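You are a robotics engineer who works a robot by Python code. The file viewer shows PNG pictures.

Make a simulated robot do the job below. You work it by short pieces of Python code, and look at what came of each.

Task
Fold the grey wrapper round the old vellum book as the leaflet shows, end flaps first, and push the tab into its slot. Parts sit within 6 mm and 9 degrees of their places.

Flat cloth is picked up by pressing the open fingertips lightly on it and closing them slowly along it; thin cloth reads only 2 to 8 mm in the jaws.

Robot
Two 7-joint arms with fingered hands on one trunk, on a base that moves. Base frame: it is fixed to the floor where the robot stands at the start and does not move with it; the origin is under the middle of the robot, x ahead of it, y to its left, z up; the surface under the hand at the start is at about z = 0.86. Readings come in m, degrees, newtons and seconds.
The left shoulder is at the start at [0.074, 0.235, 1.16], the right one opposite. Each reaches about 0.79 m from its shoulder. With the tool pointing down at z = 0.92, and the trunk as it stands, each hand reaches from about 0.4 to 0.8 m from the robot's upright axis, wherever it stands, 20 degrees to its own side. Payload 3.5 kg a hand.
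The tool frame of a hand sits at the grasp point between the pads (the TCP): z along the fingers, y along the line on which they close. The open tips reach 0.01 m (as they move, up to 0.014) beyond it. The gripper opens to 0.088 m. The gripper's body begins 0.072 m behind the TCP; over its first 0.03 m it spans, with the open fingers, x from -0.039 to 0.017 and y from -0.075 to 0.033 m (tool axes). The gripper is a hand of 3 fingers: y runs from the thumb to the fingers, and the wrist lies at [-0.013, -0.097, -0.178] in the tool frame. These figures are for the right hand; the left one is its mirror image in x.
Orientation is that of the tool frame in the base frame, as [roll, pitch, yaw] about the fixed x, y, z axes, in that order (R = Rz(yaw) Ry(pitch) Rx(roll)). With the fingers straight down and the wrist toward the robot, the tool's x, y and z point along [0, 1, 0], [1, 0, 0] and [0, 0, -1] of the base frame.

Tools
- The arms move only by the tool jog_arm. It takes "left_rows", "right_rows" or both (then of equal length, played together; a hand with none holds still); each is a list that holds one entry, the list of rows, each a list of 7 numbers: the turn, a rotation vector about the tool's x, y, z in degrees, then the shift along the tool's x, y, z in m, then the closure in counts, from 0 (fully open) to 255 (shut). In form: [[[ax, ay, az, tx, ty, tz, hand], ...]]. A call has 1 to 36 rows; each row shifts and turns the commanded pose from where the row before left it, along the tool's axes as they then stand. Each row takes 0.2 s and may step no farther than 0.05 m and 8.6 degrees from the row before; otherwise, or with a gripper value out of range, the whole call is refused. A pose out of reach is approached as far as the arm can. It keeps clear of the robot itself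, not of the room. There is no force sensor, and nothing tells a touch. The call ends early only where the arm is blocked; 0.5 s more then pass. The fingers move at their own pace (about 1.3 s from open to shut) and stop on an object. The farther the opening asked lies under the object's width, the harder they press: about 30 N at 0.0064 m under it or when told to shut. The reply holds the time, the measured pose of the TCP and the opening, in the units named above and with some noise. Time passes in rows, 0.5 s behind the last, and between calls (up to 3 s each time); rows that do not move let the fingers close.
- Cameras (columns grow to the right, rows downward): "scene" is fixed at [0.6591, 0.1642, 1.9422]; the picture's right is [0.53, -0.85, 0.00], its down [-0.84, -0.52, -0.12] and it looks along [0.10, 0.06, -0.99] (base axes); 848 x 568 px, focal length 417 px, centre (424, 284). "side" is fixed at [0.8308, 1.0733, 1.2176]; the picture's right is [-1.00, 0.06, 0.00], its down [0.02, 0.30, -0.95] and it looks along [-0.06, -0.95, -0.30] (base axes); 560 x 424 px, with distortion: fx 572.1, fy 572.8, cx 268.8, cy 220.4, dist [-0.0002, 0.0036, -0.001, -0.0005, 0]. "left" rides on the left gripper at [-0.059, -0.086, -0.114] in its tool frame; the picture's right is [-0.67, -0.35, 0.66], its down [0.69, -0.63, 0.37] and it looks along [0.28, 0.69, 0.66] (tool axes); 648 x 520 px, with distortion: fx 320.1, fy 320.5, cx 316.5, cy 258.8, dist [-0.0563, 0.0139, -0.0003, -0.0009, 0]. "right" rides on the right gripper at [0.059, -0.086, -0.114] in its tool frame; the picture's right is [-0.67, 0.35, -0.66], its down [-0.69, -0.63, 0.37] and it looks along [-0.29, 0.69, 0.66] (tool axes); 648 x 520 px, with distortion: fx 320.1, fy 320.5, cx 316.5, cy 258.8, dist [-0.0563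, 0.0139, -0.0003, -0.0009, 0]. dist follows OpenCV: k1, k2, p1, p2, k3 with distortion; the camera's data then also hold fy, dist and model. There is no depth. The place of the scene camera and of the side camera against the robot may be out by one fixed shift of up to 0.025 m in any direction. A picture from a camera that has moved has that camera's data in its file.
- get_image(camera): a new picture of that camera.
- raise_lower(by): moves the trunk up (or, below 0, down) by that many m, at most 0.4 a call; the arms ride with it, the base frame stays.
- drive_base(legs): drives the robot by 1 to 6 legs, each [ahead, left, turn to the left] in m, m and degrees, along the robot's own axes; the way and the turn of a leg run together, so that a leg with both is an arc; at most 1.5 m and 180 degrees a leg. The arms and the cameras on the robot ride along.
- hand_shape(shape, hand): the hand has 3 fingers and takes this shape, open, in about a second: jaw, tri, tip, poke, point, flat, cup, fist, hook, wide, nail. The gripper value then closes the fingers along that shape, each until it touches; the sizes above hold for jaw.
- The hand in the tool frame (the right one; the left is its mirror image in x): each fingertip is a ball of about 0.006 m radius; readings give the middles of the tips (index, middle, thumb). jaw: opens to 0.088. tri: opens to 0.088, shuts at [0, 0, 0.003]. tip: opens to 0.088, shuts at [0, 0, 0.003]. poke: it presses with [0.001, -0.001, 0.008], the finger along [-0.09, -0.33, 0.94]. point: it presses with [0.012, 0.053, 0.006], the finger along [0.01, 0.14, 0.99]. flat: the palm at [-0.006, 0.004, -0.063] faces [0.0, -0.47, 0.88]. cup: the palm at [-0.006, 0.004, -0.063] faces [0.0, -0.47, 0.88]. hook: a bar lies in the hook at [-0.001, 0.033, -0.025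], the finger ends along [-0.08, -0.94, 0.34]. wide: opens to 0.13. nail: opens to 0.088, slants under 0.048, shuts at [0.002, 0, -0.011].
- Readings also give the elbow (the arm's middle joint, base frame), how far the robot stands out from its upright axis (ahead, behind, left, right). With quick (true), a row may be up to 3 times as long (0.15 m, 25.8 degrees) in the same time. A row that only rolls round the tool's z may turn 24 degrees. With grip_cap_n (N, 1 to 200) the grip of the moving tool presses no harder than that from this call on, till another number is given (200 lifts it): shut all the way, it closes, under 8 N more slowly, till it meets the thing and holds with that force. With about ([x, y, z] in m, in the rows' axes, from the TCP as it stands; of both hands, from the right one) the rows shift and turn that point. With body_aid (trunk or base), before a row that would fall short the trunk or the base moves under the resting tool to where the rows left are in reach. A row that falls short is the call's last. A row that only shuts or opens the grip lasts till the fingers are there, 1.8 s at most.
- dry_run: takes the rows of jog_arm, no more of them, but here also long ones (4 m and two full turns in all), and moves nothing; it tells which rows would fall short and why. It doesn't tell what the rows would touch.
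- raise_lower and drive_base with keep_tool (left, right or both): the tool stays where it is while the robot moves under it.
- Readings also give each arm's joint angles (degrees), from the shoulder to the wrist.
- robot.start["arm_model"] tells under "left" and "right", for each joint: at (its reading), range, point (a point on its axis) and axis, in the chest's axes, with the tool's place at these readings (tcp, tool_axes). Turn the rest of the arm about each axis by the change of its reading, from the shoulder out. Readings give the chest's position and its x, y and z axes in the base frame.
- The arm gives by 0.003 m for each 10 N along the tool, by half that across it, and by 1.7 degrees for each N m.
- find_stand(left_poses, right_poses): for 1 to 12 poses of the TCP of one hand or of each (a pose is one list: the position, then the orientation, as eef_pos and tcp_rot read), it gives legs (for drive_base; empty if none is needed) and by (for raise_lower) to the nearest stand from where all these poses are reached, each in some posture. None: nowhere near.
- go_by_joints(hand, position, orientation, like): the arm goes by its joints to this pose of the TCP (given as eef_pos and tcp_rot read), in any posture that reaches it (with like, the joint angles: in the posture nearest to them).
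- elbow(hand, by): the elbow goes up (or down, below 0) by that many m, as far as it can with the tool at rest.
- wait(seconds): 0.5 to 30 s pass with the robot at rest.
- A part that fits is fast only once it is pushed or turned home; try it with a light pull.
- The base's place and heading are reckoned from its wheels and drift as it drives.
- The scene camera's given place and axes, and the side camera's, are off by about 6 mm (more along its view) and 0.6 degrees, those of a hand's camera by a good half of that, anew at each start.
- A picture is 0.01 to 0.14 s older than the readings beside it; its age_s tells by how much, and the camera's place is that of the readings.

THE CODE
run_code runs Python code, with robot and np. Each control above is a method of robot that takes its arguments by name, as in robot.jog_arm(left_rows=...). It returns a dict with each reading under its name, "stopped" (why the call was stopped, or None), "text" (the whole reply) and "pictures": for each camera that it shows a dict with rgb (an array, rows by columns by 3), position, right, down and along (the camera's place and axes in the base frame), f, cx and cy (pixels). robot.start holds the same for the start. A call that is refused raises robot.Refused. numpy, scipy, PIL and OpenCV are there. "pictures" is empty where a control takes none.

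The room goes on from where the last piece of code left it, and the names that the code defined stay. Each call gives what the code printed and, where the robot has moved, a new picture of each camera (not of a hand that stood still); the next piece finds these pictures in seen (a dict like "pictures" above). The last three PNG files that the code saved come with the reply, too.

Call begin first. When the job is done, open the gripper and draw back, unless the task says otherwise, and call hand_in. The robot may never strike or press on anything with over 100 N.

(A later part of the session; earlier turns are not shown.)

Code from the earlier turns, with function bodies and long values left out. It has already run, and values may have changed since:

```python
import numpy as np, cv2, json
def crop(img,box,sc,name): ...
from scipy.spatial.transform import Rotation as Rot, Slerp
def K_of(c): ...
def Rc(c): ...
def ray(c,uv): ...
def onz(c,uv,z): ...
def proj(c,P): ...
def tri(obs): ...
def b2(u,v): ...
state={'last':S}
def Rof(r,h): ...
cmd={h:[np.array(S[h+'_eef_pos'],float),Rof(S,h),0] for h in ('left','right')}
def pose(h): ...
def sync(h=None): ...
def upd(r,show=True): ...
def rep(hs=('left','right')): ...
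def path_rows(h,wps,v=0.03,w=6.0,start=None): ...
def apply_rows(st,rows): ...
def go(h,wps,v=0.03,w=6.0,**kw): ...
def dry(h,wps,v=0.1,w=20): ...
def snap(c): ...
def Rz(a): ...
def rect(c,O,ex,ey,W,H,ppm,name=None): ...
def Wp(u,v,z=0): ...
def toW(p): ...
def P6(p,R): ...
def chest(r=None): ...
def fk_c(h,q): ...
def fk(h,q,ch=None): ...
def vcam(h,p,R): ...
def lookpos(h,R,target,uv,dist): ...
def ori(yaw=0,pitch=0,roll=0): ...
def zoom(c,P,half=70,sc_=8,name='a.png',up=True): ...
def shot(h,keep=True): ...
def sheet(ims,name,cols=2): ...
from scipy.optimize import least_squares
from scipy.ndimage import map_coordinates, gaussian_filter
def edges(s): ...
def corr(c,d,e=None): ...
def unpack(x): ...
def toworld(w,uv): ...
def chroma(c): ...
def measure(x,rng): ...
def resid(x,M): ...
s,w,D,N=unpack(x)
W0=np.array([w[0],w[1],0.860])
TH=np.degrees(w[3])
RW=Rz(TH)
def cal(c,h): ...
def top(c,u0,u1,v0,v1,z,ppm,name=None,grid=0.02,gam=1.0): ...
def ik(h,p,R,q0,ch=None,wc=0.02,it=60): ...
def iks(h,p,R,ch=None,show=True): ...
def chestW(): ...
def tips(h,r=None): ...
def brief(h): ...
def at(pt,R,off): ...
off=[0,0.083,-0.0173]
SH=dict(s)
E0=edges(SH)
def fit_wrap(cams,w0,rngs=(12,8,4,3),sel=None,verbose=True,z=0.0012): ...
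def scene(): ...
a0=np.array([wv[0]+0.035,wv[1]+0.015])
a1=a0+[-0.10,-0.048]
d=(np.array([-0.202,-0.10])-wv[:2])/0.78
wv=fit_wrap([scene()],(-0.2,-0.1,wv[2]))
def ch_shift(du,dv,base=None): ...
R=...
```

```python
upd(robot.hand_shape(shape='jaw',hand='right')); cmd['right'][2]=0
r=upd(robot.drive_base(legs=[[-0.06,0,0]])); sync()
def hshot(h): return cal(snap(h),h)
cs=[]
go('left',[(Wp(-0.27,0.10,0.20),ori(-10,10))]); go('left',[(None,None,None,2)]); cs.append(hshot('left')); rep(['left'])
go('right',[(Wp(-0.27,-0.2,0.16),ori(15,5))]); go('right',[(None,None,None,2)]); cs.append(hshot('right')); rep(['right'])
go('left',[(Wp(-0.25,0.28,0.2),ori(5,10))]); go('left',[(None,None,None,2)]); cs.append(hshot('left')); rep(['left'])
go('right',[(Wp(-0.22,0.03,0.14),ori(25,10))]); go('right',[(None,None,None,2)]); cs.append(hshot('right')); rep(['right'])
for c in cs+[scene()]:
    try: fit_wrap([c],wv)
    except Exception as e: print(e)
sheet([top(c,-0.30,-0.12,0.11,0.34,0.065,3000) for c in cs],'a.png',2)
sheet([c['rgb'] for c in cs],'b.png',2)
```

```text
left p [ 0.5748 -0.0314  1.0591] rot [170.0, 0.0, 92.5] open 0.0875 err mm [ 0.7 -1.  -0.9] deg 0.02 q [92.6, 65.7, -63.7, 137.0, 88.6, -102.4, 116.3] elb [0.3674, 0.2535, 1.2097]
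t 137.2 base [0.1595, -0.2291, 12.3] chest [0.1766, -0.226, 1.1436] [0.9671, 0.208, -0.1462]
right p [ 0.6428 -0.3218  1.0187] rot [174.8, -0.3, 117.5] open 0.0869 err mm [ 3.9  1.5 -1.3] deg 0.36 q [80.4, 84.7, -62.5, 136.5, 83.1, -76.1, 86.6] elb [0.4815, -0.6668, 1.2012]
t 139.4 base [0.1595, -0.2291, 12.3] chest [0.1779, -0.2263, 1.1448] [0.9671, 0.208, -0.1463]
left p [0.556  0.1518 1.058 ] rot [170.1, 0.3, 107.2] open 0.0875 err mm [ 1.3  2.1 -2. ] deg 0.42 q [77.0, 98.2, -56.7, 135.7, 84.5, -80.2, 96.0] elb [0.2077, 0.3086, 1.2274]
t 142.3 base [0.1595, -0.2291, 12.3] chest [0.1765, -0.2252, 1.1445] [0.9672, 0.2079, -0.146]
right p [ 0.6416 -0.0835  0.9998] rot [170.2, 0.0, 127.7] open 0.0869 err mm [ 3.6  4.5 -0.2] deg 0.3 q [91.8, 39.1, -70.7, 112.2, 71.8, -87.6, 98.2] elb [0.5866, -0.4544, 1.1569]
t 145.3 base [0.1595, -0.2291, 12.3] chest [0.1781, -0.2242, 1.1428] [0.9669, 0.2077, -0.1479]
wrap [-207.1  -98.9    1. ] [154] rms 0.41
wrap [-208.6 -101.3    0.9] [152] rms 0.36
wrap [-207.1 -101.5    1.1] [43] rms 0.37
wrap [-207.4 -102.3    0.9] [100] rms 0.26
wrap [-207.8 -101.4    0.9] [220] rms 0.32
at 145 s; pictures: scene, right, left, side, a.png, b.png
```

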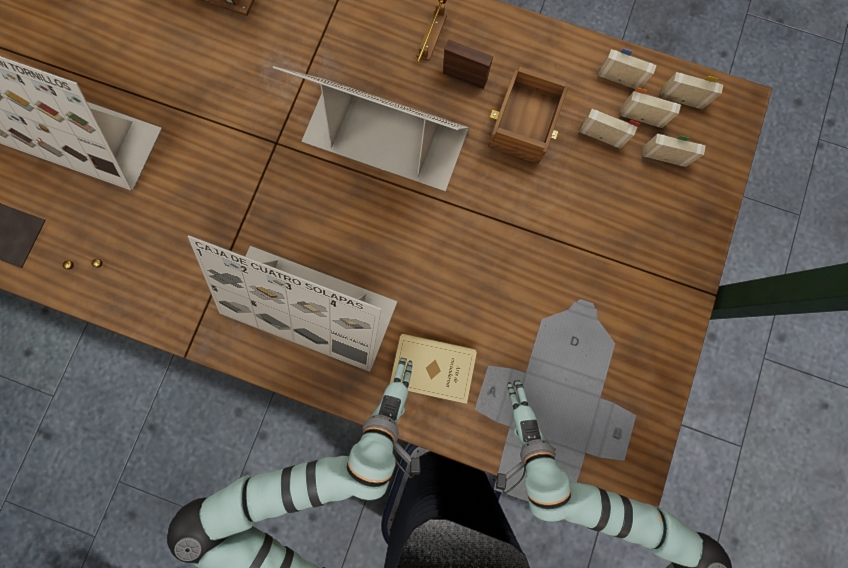

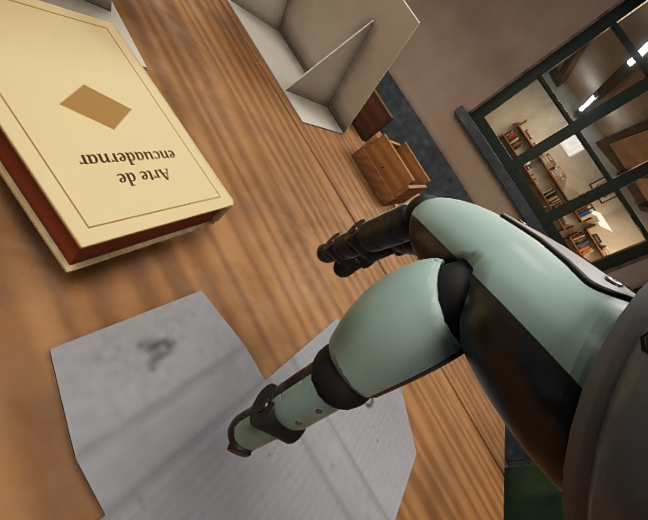

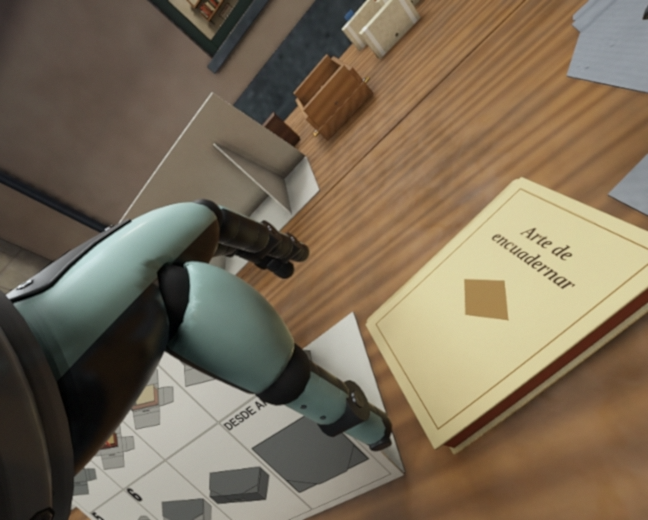

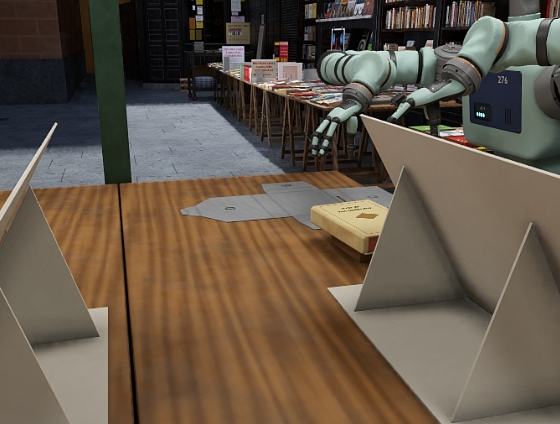

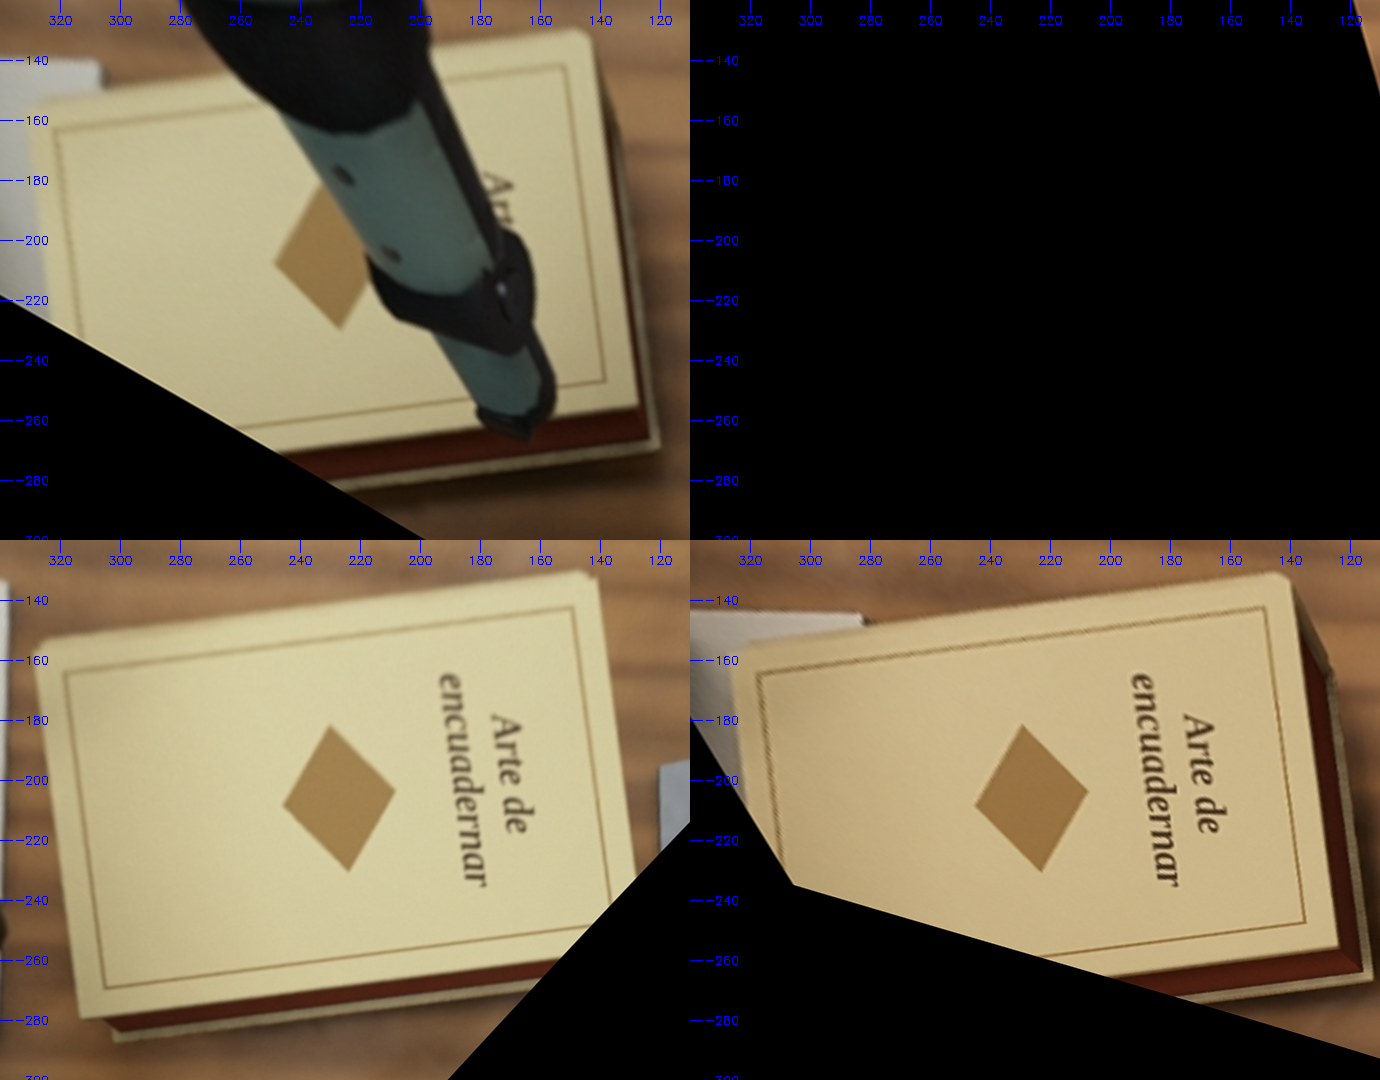

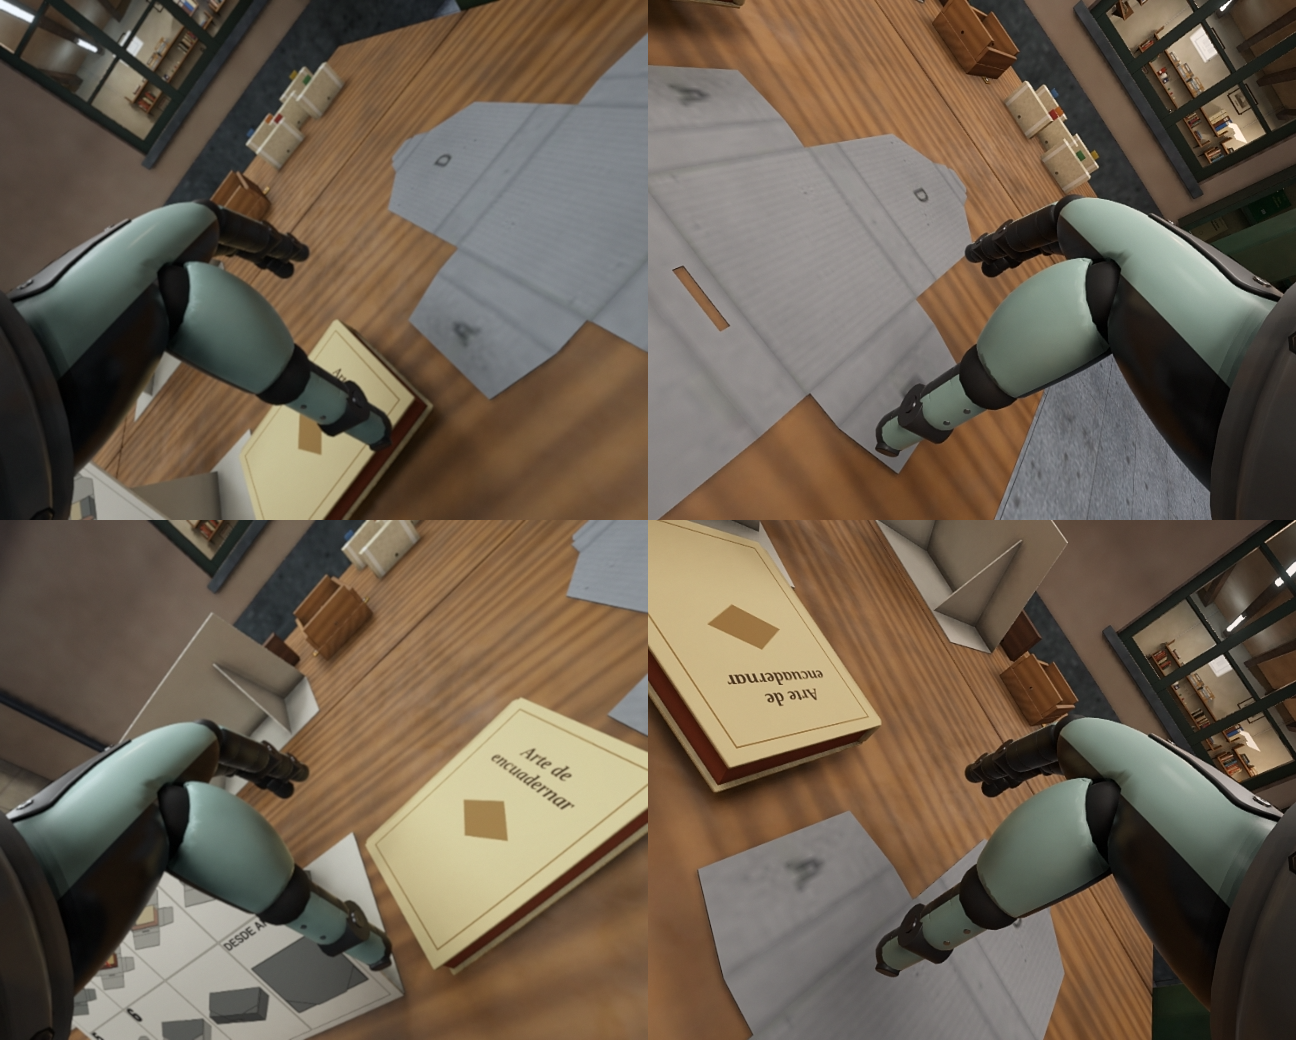

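```python
for z in (0.028,0.030,0.032,0.034): print(z,toW(onz(cs[3],(66,272),0.86+z)))
print('top',toW(onz(cs[3],(79.5,247.5),0.925)))
BK=np.array([-0.2055,0.2268,7.4])
def Bp(b,x,y,z): return Wp(*(np.array([b[0],b[1],0])+Rz(b[2]).apply([x,y,z])))
def go2(wl,wr,v=0.03,w=6.0,**kw):
    """waypoint lists of equal length; each segment takes the same number of rows for both"""
    rl=[];rr=[];sl=cmd['left'];sr=cmd['right']
    for a,b in zip(wl,wr):
        n=max(len(path_rows('left',[a],v,w,sl)[0]),len(path_rows('right',[b],v,w,sr)[0]))
        a=tuple(a)+(None,)*(3-len(a)); b=tuple(b)+(None,)*(3-len(b))
        x,sl=path_rows('left',[a[:3]+(n,)],v,w,sl); y,sr=path_rows('right',[b[:3]+(n,)],v,w,sr); rl+=x; rr+=y
    for i in range(0,len(rl),36):
        r=upd(robot.jog_arm(left_rows=[rl[i:i+36]],right_rows=[rr[i:i+36]],**kw))
        cmd['left']=apply_rows(cmd['left'],rl[i:i+36]); cmd['right']=apply_rows(cmd['right'],rr[i:i+36])
        if r['stopped']: print(r['text']); break
    return r
def tipsB(h,b):
    return np.round(np.array([Rz(-b[2]).apply(t-[b[0],b[1],0]) for t in tips(h)])*1000,1).tolist()
sync()
RL=ori(7.4-5,14,-12); RR=ori(7.4-2.5,1.8,14)
print(RW.inv().apply(RL.apply([[-0.005,0.022,0.003],[0,-0.023,0.002]])))
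go2([(Bp(BK,-0.012,0.07,0.13),RL,160)],[(Bp(BK,0.003,-0.125,0.12),RR,0)])
go2([(None,None,None,3)],[(None,None,None,3)])
for h in ('left','right'): brief(h); print(tipsB(h,BK), state['last'][h+'_fingertips'])
rep()
```

```text
0.028 [-0.2526  0.1271  0.028 ]
0.03 [-0.2533  0.1263  0.03  ]
0.032 [-0.2541  0.1255  0.032 ]
0.034 [-0.2548  0.1247  0.034 ]
top [-0.256   0.1241  0.065 ]
[[ 0.0222 -0.0035  0.0034]
 [-0.0217 -0.0025 -0.0073]]
l cmd [-226.4  294.7  130. ] err [ 0.3 -1.2  0.5] rot err [ 0.3 -0.4  0.2] tips [[-203.5, 289.7, 134.3], [-204.4, 304.8, 130.6], [-248.5, 291.7, 121.9]]
[[10.1, 62.1, 134.3], [11.1, 77.2, 130.6], [-34.3, 69.9, 121.9]] [[-0.0055, 0.0224, 0.0029], [0.0101, 0.022, 0.0034], [0.0009, -0.0239, 0.0027]]
r cmd [-186.4  103.2  120. ] err [-2.2 -2.7  0.4] rot err [ 0.2  0.  -0.1] tips [[-141.4, 109.7, 119.7], [-138.0, 96.3, 116.8], [-237.4, 97.3, 118.2]]
[[48.4, -124.4, 119.7], [50.1, -138.1, 116.8], [-48.3, -124.3, 118.2]] [[0.0048, 0.0477, 0.0034], [-0.0091, 0.05, 0.003], [0.0003, -0.0489, 0.0008]]
left p [0.5751 0.168  0.9905] rot [165.6, 11.7, 105.0] open 0.0311 err mm [ 0.6 -1.1  0.5] deg 0.53 q [60.7, 100.1, -59.4, 132.3, 56.2, -51.3, 99.1] elb [0.1915, 0.3169, 1.2083]
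right p [ 0.6534 -0.0123  0.9804] rot [178.2, -14.2, 107.3] open 0.0869 err mm [-1.6 -3.1  0.4] deg 0.22 q [92.5, 24.9, -69.8, 92.8, 75.3, -89.6, 116.3] elb [0.579, -0.3826, 1.1361]
t 148.2 base [0.1595, -0.2291, 12.3] chest [0.1781, -0.2237, 1.1428] [0.967, 0.2076, -0.148]
at 148 s; pictures: scene, right, left, side
```

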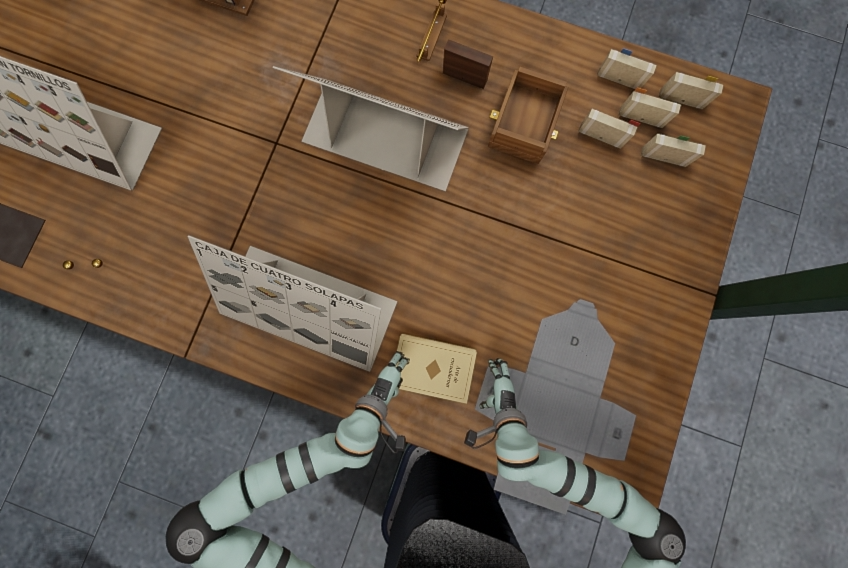

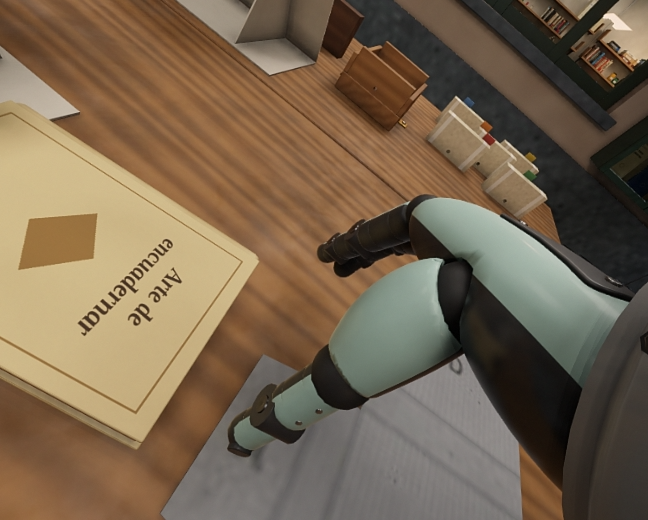

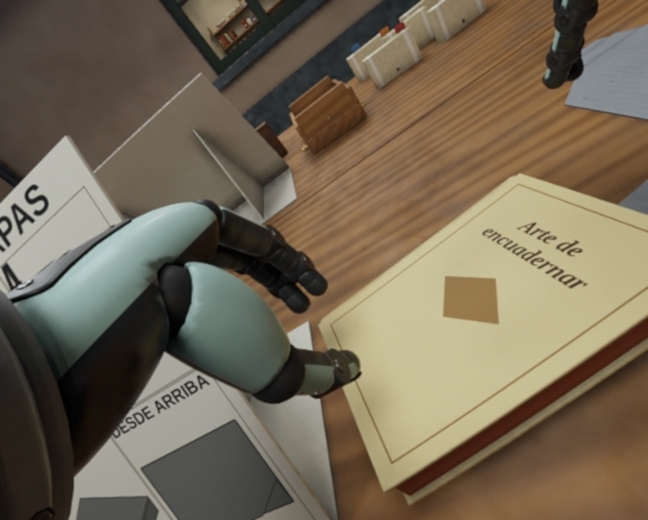

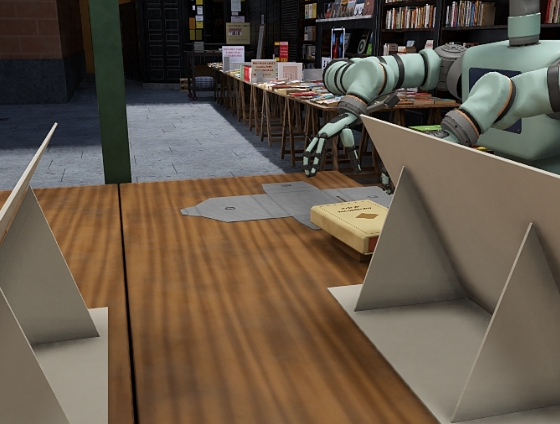

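```python
LA=np.array([-0.2677,0.373,0.0039]); LB=np.array([-0.1145,0.373,0.2631])
def leafdist(P):
    P=np.atleast_2d(P); e=(LB-LA); L=np.linalg.norm(e); e=e/L
    t=np.clip((P-LA)@e,0,L); Q=LA+t[:,None]*e; Q[:,1]=np.clip(P[:,1],0.373,0.8); return np.linalg.norm(P-Q,axis=1)
def handpts(h,p,R):
    sx=1 if h=='right' else -1
    P=[(x*sx,y,z) for x in (-0.039,0.017) for y in (-0.075,-0.02,0.033) for z in (-0.072,-0.087,-0.102)]+[(x*sx,y,z) for x in (-0.024,0.02) for y,z in ((0.03,0),(0.045,-0.02),(0.052,-0.04),(0.045,-0.06),(0.02,-0.04),(-0.05,-0.03))]
    return np.array([toW(q) for q in p+R.apply(P)])
RL=ori(12.4,9,-12)
for y in (0.110,0.103):
    d=leafdist(handpts('left',Bp(BK,-0.014,y,0.052),RL)); print(y,np.round(d*1000))
go2([(Bp(BK,-0.014,0.111,0.09),RL,160),(None,None,None,2)],[(Bp(BK,0.003,-0.113,0.09),RR,0),(None,None,None,2)])
for h in ('left','right'): brief(h); print(tipsB(h,BK))
```

```text
0.11 [102. 112. 121.  61.  70.  80.  21.  31.  41. 115. 122. 130.  74.  80.  87.  39.  42.  47.  27.  24.  16.   3.   9.  59.  58.  51.  43.  37.  47.  83.]
0.103 [102. 111. 121.  60.  70.  80.  20.  30.  40. 118. 125. 133.  78.  84.  90.  45.  47.  52.  31.  26.  17.   3.  14.  61.  65.  58.  50.  44.  54.  88.]
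l cmd [-233.7  335.1   90. ] err [ 3.9 -1.7 -1. ] rot err [ 0.2 -0.6 -0.1] tips [[-206.6, 333.0, 91.0], [-210.1, 347.8, 87.2], [-252.3, 328.0, 82.3]]
[[12.6, 105.5, 91.0], [11.0, 120.6, 87.2], [-33.3, 106.3, 82.3]]
r cmd [-188.   115.1   90. ] err [-3.2 -1.6  0.7] rot err [ 0.2  0.  -0.1] tips [[-144.0, 122.6, 90.0], [-140.6, 109.3, 87.1], [-239.9, 110.3, 88.5]]
[[47.6, -111.2, 90.0], [49.3, -124.9, 87.1], [-49.1, -111.1, 88.5]]
at 150 s; pictures: scene, right, left, side
```

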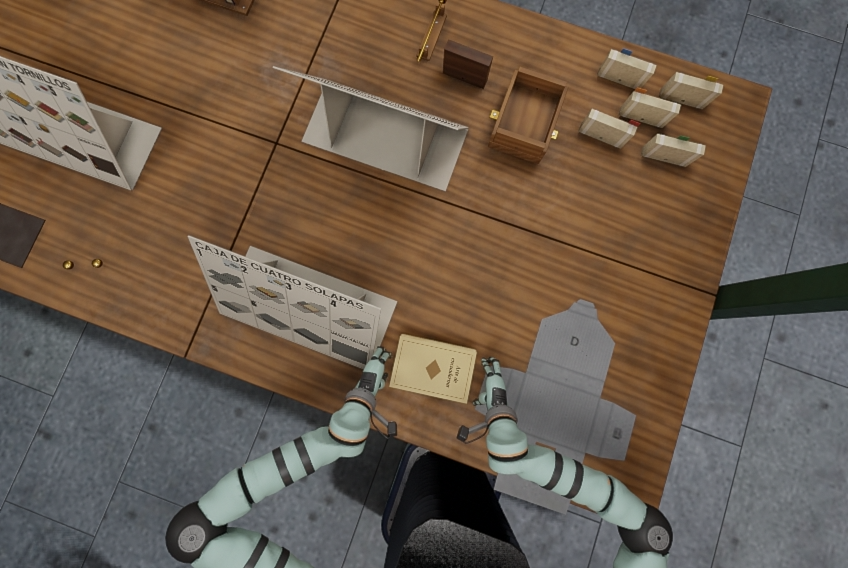

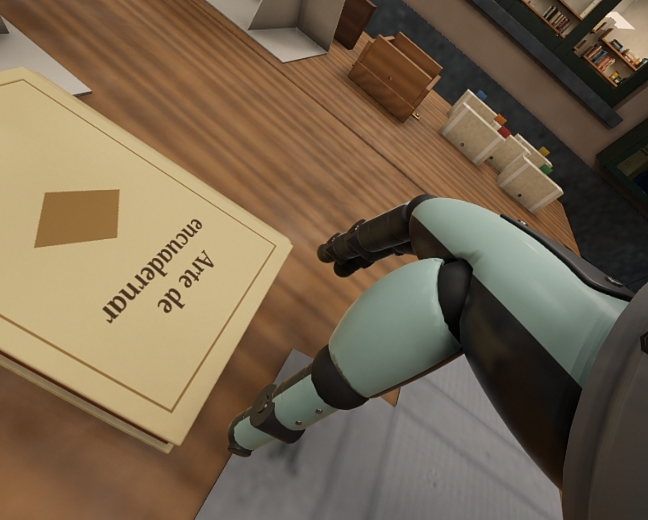

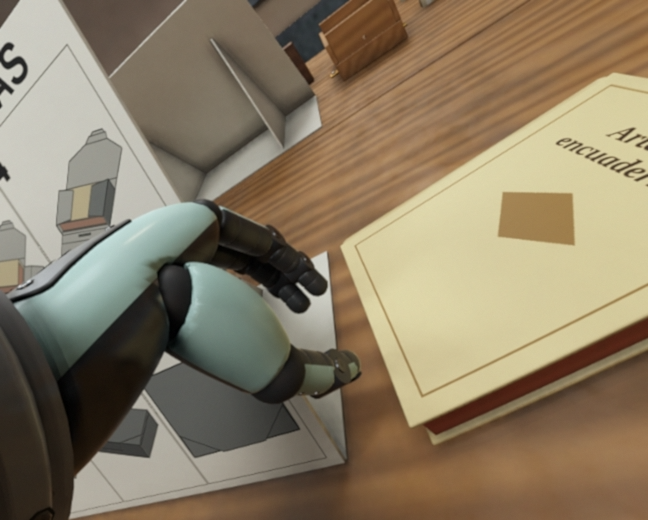

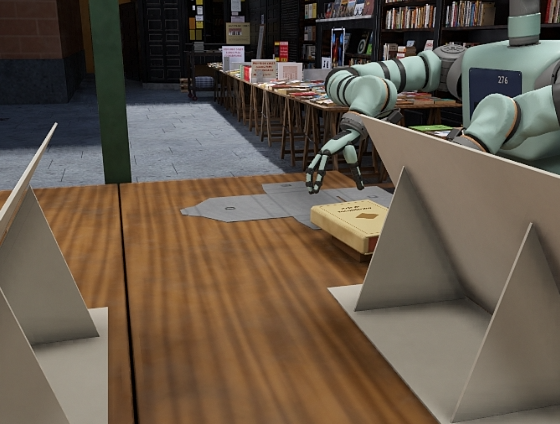

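```python
def both():
    for h in ('left','right'):
        p,R=pose(h); print('  ',h[0],'err',np.round(RW.inv().apply(p-cmd[h][0])*1000,1),'rot',np.round(RW.inv().apply((R*cmd[h][1].inv()).as_rotvec(degrees=True)),1),'tipsB',tipsB(h,BK),'tool',np.round(np.array(state['last'][h+'_fingertips'])*1000,1)[[0,2]].tolist())
xl,xr=-0.020,0.004
go2([(Bp(BK,xl,0.111,0.053),RL,160),(None,None,None,2)],[(Bp(BK,xr,-0.112,0.050),RR,0),(None,None,None,2)],v=0.012); both()
for yl,yr in ((0.108,-0.107),(0.106,-0.104),(0.104,-0.102)):
    go2([(Bp(BK,xl,yl,0.053),RL,160,2)],[(Bp(BK,xr,yr,0.050),RR,0,2)]); print(yl,yr); both()
```

```text
l err [ 2.1 -3.6 -0.8] rot [ 0.2 -0.6 -0.1] tipsB [[4.6, 103.9, 54.2], [3.0, 119.0, 50.4], [-41.4, 104.8, 45.5]] tool [[-5.5, 22.4, 2.9], [0.9, -23.9, 2.7]]
   r err [-0.6 -3.5 -1.5] rot [ 0.2  0.  -0.1] tipsB [[50.9, -112.4, 47.8], [52.5, -126.1, 44.9], [-45.9, -112.3, 46.3]] tool [[4.8, 47.7, 3.4], [0.3, -48.9, 0.8]]
0.108 -0.107
   l err [ 0.3 -2.8  0.1] rot [ 0.2 -0.6 -0.1] tipsB [[2.9, 101.9, 55.1], [1.3, 116.9, 51.3], [-43.1, 102.7, 46.4]] tool [[-5.5, 22.4, 2.9], [0.9, -23.9, 2.7]]
   r err [-1.1 -2.7 -1.2] rot [-0.   0.1  0. ] tipsB [[50.5, -106.5, 48.0], [52.2, -120.2, 45.1], [-46.2, -106.6, 46.7]] tool [[4.8, 47.7, 3.4], [0.3, -48.9, 0.8]]
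0.106 -0.104
   l err [-0.4 -2.2 -0.9] rot [ 0.2 -0.6 -0.1] tipsB [[2.3, 100.6, 54.1], [0.7, 115.7, 50.3], [-43.6, 101.4, 45.4]] tool [[-5.5, 22.4, 2.9], [0.9, -23.9, 2.7]]
   r err [-2.7 -1.8 -2.5] rot [ 0.1  0.1 -0.1] tipsB [[49.0, -102.5, 46.7], [50.7, -116.2, 43.8], [-47.7, -102.4, 45.4]] tool [[4.8, 47.7, 3.4], [0.3, -48.9, 0.8]]
0.104 -0.102
   l err [ 0.1 -2.3 -1.2] rot [ 0.2 -0.6 -0.1] tipsB [[2.8, 98.4, 53.8], [1.2, 113.5, 50.0], [-42.2, 99.6, 45.2]] tool [[-5.5, 22.4, 2.9], [1.1, -22.9, 2.7]]
   r err [-0.9 -2.2 -1.9] rot [ 0.1 -0.1 -0. ] tipsB [[50.8, -101.1, 47.5], [52.5, -114.8, 44.6], [-46.7, -102.7, 44.8]] tool [[4.8, 47.7, 3.4], [-1.5, -49.6, 1.4]]
at 153 s; pictures: scene, right, left, side
```

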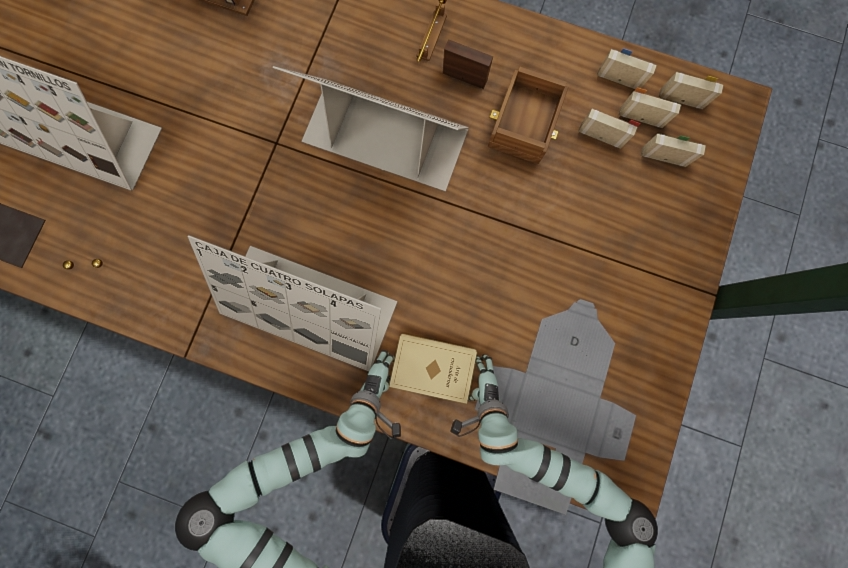

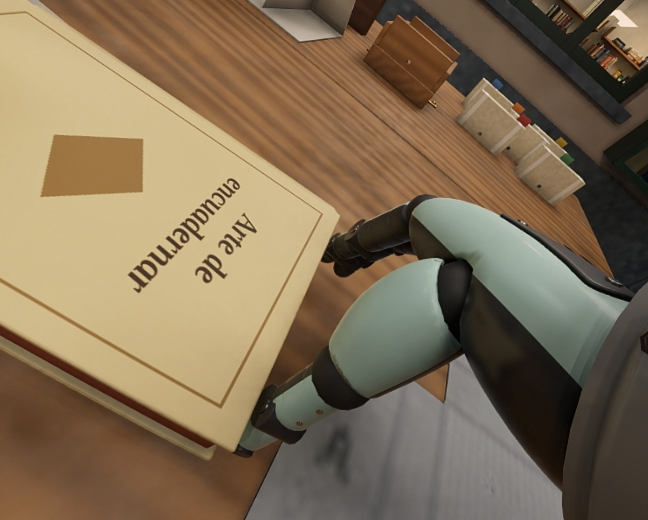

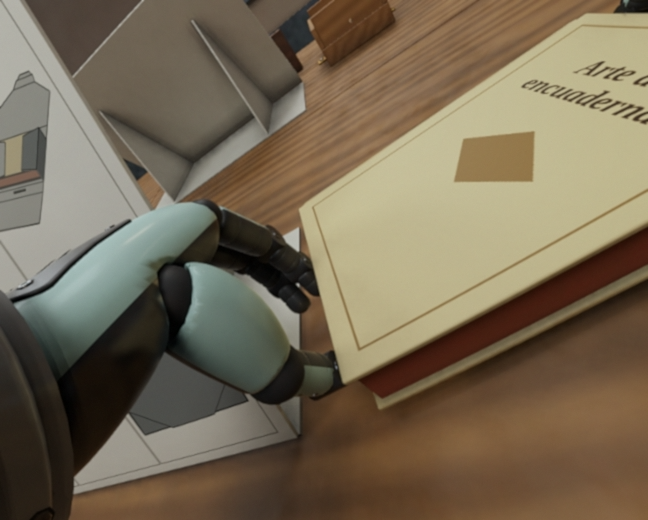

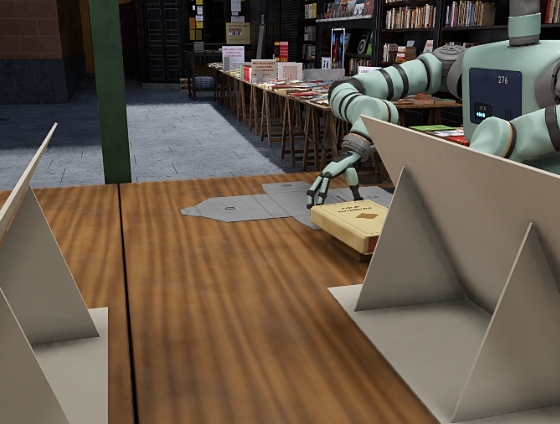

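```python
for yl,yr in ((0.102,-0.100),(0.100,-0.098),(0.098,-0.096),(0.096,-0.094)):
    go2([(Bp(BK,xl,yl,0.053),RL,160,2)],[(Bp(BK,xr,yr,0.051),RR,0,2)]); print(yl,yr); both()
```

```text
0.102 -0.1
   l err [ 1.5 -1.1  0.9] rot [ 0.3 -0.5  0. ] tipsB [[4.0, 97.4, 54.6], [2.6, 112.5, 52.1], [-41.6, 99.4, 48.9]] tool [[-5.3, 21.9, 4.1], [1.7, -23.4, 0.9]]
   r err [-2.1 -3.2 -2.6] rot [ 0.  -0.1 -0. ] tipsB [[50.2, -100.4, 48.2], [51.1, -113.5, 44.9], [-48.3, -102.2, 45.6]] tool [[4.4, 48.5, 2.9], [-2.1, -49.8, 0.7]]
0.1 -0.098
   l err [1.4 0.5 0.1] rot [ 0.3 -0.5  0.1] tipsB [[3.8, 97.9, 55.3], [2.8, 112.2, 51.3], [-41.4, 99.0, 48.1]] tool [[-4.7, 21.9, 2.4], [1.7, -23.4, 0.9]]
   r err [-0.9 -4.  -1.2] rot [-0.1 -0.1 -0. ] tipsB [[53.6, -99.4, 51.6], [52.2, -112.6, 46.3], [-46.4, -101.5, 47.2]] tool [[5.0, 50.9, 1.1], [-2.3, -49.0, 0.5]]
0.098 -0.096
   l err [0.9 0.8 0. ] rot [ 0.5 -0.5  0.3] tipsB [[3.5, 96.7, 53.5], [2.3, 110.7, 51.3], [-41.9, 97.3, 48.0]] tool [[-4.1, 21.9, 4.0], [1.7, -23.4, 0.9]]
   r err [-0.8 -5.7 -2.2] rot [-0.1 -0.1 -0.1] tipsB [[53.7, -100.0, 51.2], [52.1, -112.3, 45.3], [-44.9, -103.8, 46.1]] tool [[4.3, 51.1, 0.3], [-4.9, -47.3, 0.0]]
0.096 -0.094
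   l err [ 0.8  2.6 -1. ] rot [ 0.6 -0.6  0.6] tipsB [[4.8, 95.4, 53.6], [2.3, 110.5, 50.3], [-41.2, 95.1, 44.9]] tool [[-5.5, 23.0, 3.4], [0.2, -23.4, 3.3]]
   r err [ 0.5 -6.9 -2. ] rot [-0.4 -0.  -0.4] tipsB [[55.7, -99.1, 48.9], [53.2, -111.9, 45.5], [-43.5, -104.0, 47.0]] tool [[4.2, 51.9, 2.7], [-5.8, -46.9, -0.8]]
at 157 s; pictures: scene, right, side
```

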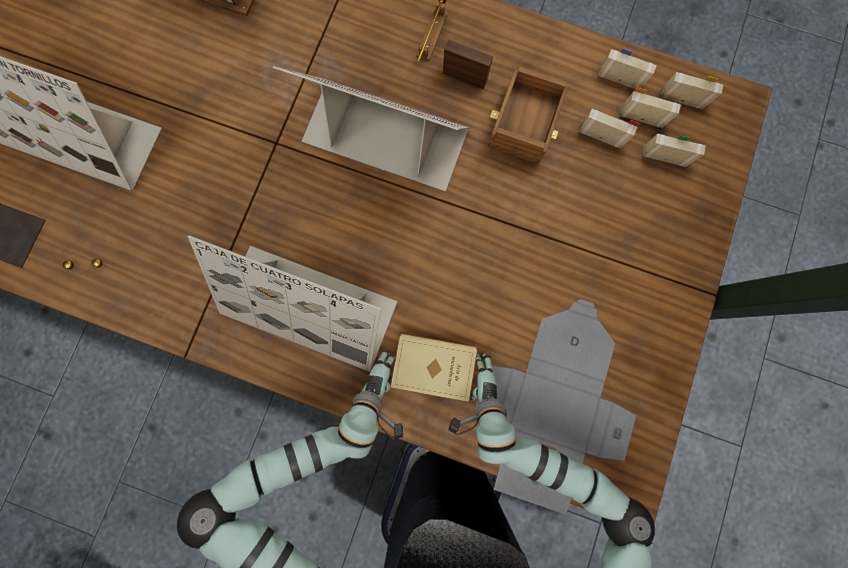

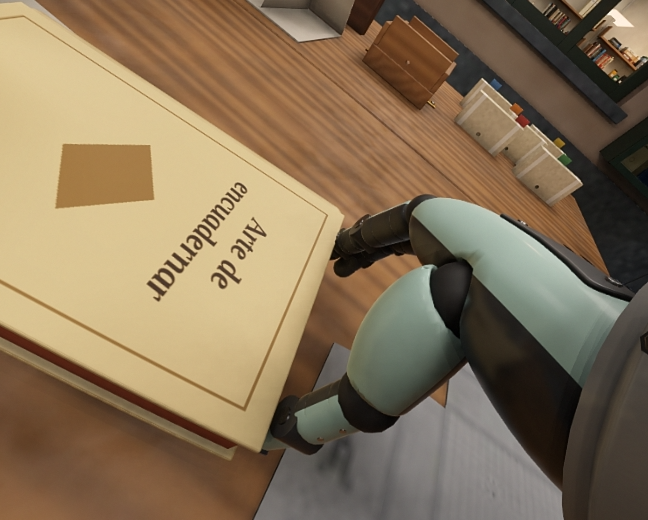

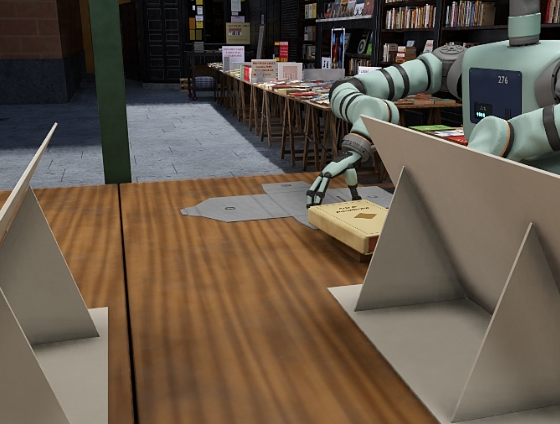

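```python
def rigid(dp,dyaw=0,about=None):
    """waypoints for both hands: rigid motion in W"""
    out=[]
    for h in ('left','right'):
        p,R,g=cmd[h]; c=about if about is not None else (cmd['left'][0]+cmd['right'][0])/2
        out.append([(c+Rz(dyaw).apply(p-c)+RW.apply(dp),Rz(dyaw)*R,g)])
    return out
bl0=hshot('left'); br0=hshot('right')
go2(*rigid([0,0,0.008]),v=0.002); both()
bl1=hshot('left'); br1=hshot('right')
sheet([bl0['rgb'],br0['rgb'],bl1['rgb'],br1['rgb']],'a.png',2)
```

```text
l err [-0.3  3.9 -1.9] rot [ 0.6 -0.1  0.6] tipsB [[2.6, 97.1, 60.5], [1.4, 111.9, 57.3], [-42.6, 97.2, 53.8]] tool [[-5.1, 21.9, 3.1], [0.6, -23.5, 1.6]]
   r err [ 2.  -7.6 -3.6] rot [-0.3 -0.  -1. ] tipsB [[49.4, -99.2, 55.3], [54.5, -113.3, 51.9], [-42.1, -104.4, 53.4]] tool [[5.1, 44.0, 2.7], [-5.8, -46.9, -0.8]]
at 161 s; pictures: scene, right, left, side, a.png
```

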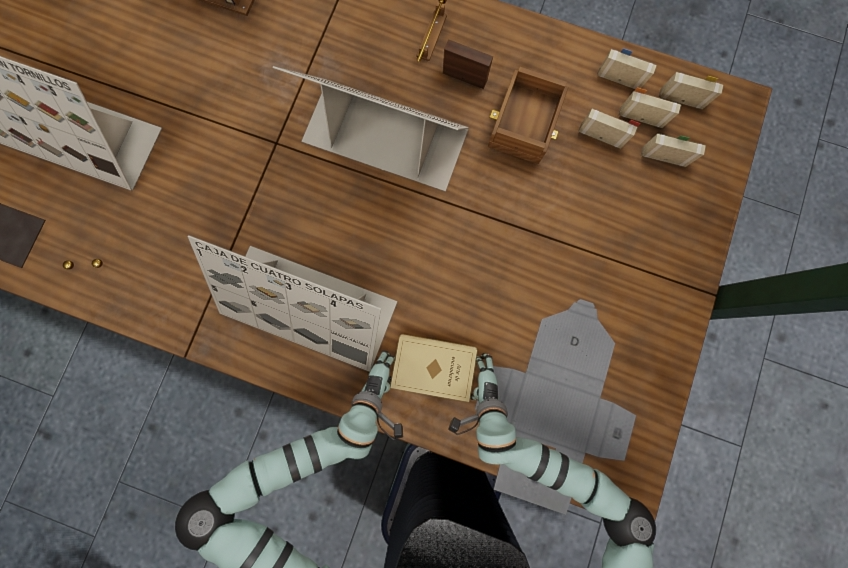

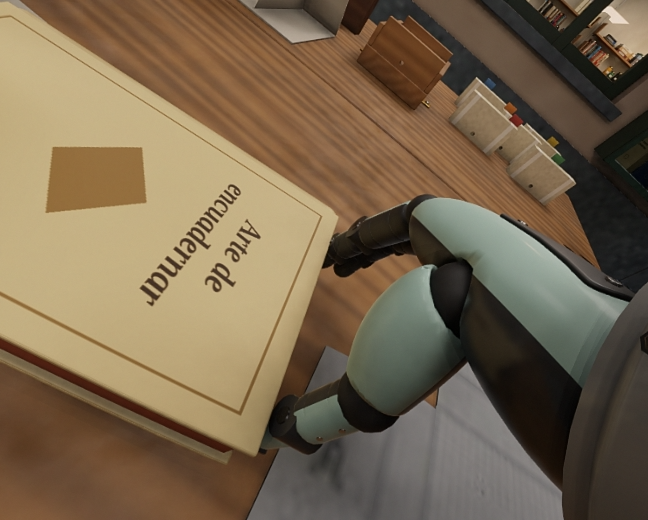

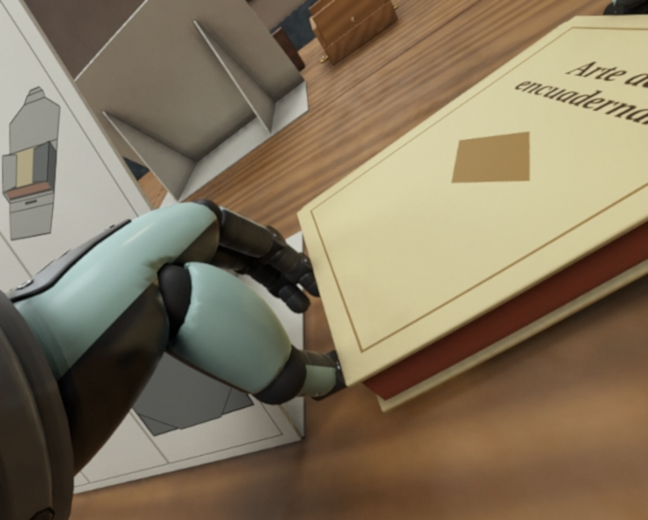

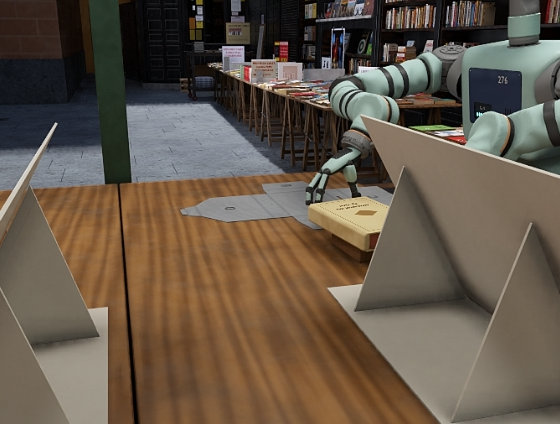

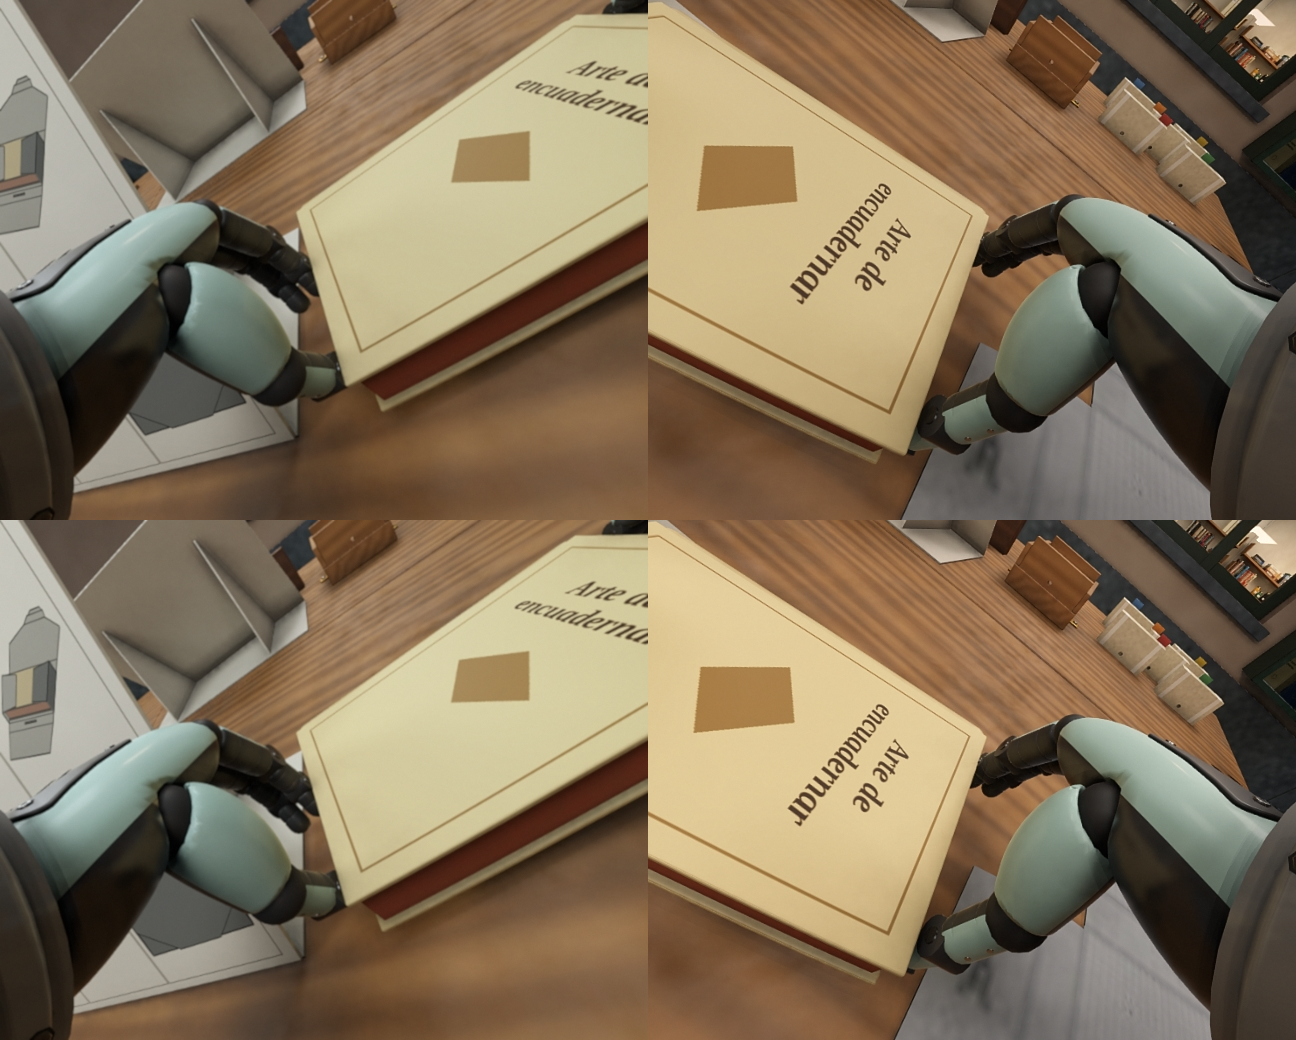

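```python
def bookT(b): return lambda P: W0+RW.apply(np.array(b[:3])+Rot.from_euler('xyz',b[3:],degrees=True).apply(P))
BL_=[((-0.053,-0.0855),(0.053,-0.0855),0),((0.053,-0.0855),(0.053,0.0855),0),((0.053,0.0855),(-0.053,0.0855),0),((-0.053,0.0855),(-0.053,-0.0855),0),
     ((0.0245,0),(0,0.019),1),((0,0.019),(-0.0245,0),1),((-0.0245,0),(0,-0.019),1),((0,-0.019),(0.0245,0),1)]
def fit_book(cams,b0,rngs=(10,6,3,3),flat=False,verbose=True):
    b=np.array(b0,float); G=[gaussian_filter(c['rgb'][...,1].astype(float),0.7) for c in cams]
    for rng in rngs:
        Ms=[]
        for cc,g in zip(cams,G):
            H,Wd=g.shape; m=[]; T=bookT(b); rg=rng if cc['h']!='scene' else min(rng,2.5)
            for p,q,kind in BL_:
                p=np.array(p);q=np.array(q);L=np.linalg.norm(q-p);n=int(L/0.004);nrm=np.array([(q-p)[1],-(q-p)[0]])/L
                for t in (np.arange(n)+0.5)/n*0.85+0.075:
                    pt=p+(q-p)*t; P3=T(np.c_[[pt,pt+(q-p)/L*0.001,pt+nrm*0.001],np.zeros(3)])
                    if (P3[0]-cc['position'])@cc['along']<0.04: continue
                    a,b_,o=proj(cc,P3); d=(b_-a)/np.linalg.norm(b_-a); nn=np.array([-d[1],d[0]]); nn*=np.sign(nn@(o-a))
                    if not(14<a[0]<Wd-14 and 14<a[1]<H-14): continue
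                    ts=np.arange(-rg-2,rg+2.01,0.25); X=a[None]+ts[:,None]*nn; f=map_coordinates(g,[X[:,1],X[:,0]],order=1)
                    if kind==0:
                        sco=np.minimum(f[:-16],f[16:])-f[8:-8]; j=np.argmax(sco)
                        if sco[j]<6 or min(f[j],f[j+16])<130: continue
                    else:
                        sco=f[12:-4]-f[4:-12]; j=np.argmax(sco)
                        if sco[j]<20 or f[j+12]<130 or f[j+4]<70: continue
                    m.append([*pt,0,*(a+ts[j+8]*nn),*nn])
            Ms.append(np.array(m).reshape(-1,7))
        def f_(v_):
            r_=[((proj(cc,bookT(v_)(m[:,:3]))-m[:,3:5])*m[:,5:7]).sum(1) for cc,m in zip(cams,Ms) if len(m)]
            if flat: r_.append((v_[2:5]-np.array(b0[2:5]))*[1e5,300,300])
            return np.concatenate(r_)
        res=least_squares(f_,b,loss='soft_l1',x_scale=[0.001]*3+[0.3]*3); b=res.x
    if verbose: print('book',np.round(b*[1000,1000,1000,1,1,1],1),[len(m) for m in Ms],'rms',round(float(np.sqrt(np.mean(res.fun**2))),2))
    return b
fit_book(cs[2:],[-0.2055,0.2268,0.065,0,0,7.4])
bk=fit_book([bl1],[-0.205,0.2268,0.071,0,0,9.5],rngs=(14,8,4,3)); bk=fit_book([br1],bk); bk=fit_book([bl1,br1],bk)
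a,b=rigid([0,0,0.006]); go2(a,b,v=0.003)
go2(*rigid([0,-0.16,0],-4),v=0.01); both()
bl1=hshot('left'); br1=hshot('right'); bk=fit_book([bl1,br1],bk+[0,-0.16,0.006,0,0,-4],rngs=(14,8,4,3))
```

```text
book [-205.5  227.2   64.3    0.1   -0.1    7.4] [161, 122] rms 0.21
book [-203.3  224.9   71.2    0.2    0.6    9.5] [128] rms 0.25
book [-203.5  226.8   72.1    0.3    0.3    9.7] [113] rms 0.37
book [-203.3  226.3   71.4   -0.1    0.3    9.5] [129, 113] rms 1.46
   l err [ 1.7  3.4 -1. ] rot [0.8 0.1 0.8] tipsB [[-9.2, -62.6, 67.5], [-9.9, -48.3, 64.1], [-54.1, -61.2, 60.1]] tool [[-4.6, 22.3, 2.9], [-0.4, -23.0, 2.5]]
   r err [ -0.3 -10.   -3. ] rot [-0.7 -0.1 -0.9] tipsB [[18.6, -262.9, 59.9], [23.7, -278.1, 58.6], [-71.9, -260.8, 60.8]] tool [[5.2, 43.0, 4.8], [-3.9, -46.9, -1.2]]
book [-203.7   64.2   79.4    0.6    1.6    4.3] [126, 112] rms 1.2
at 168 s; pictures: scene, right, left, side
```

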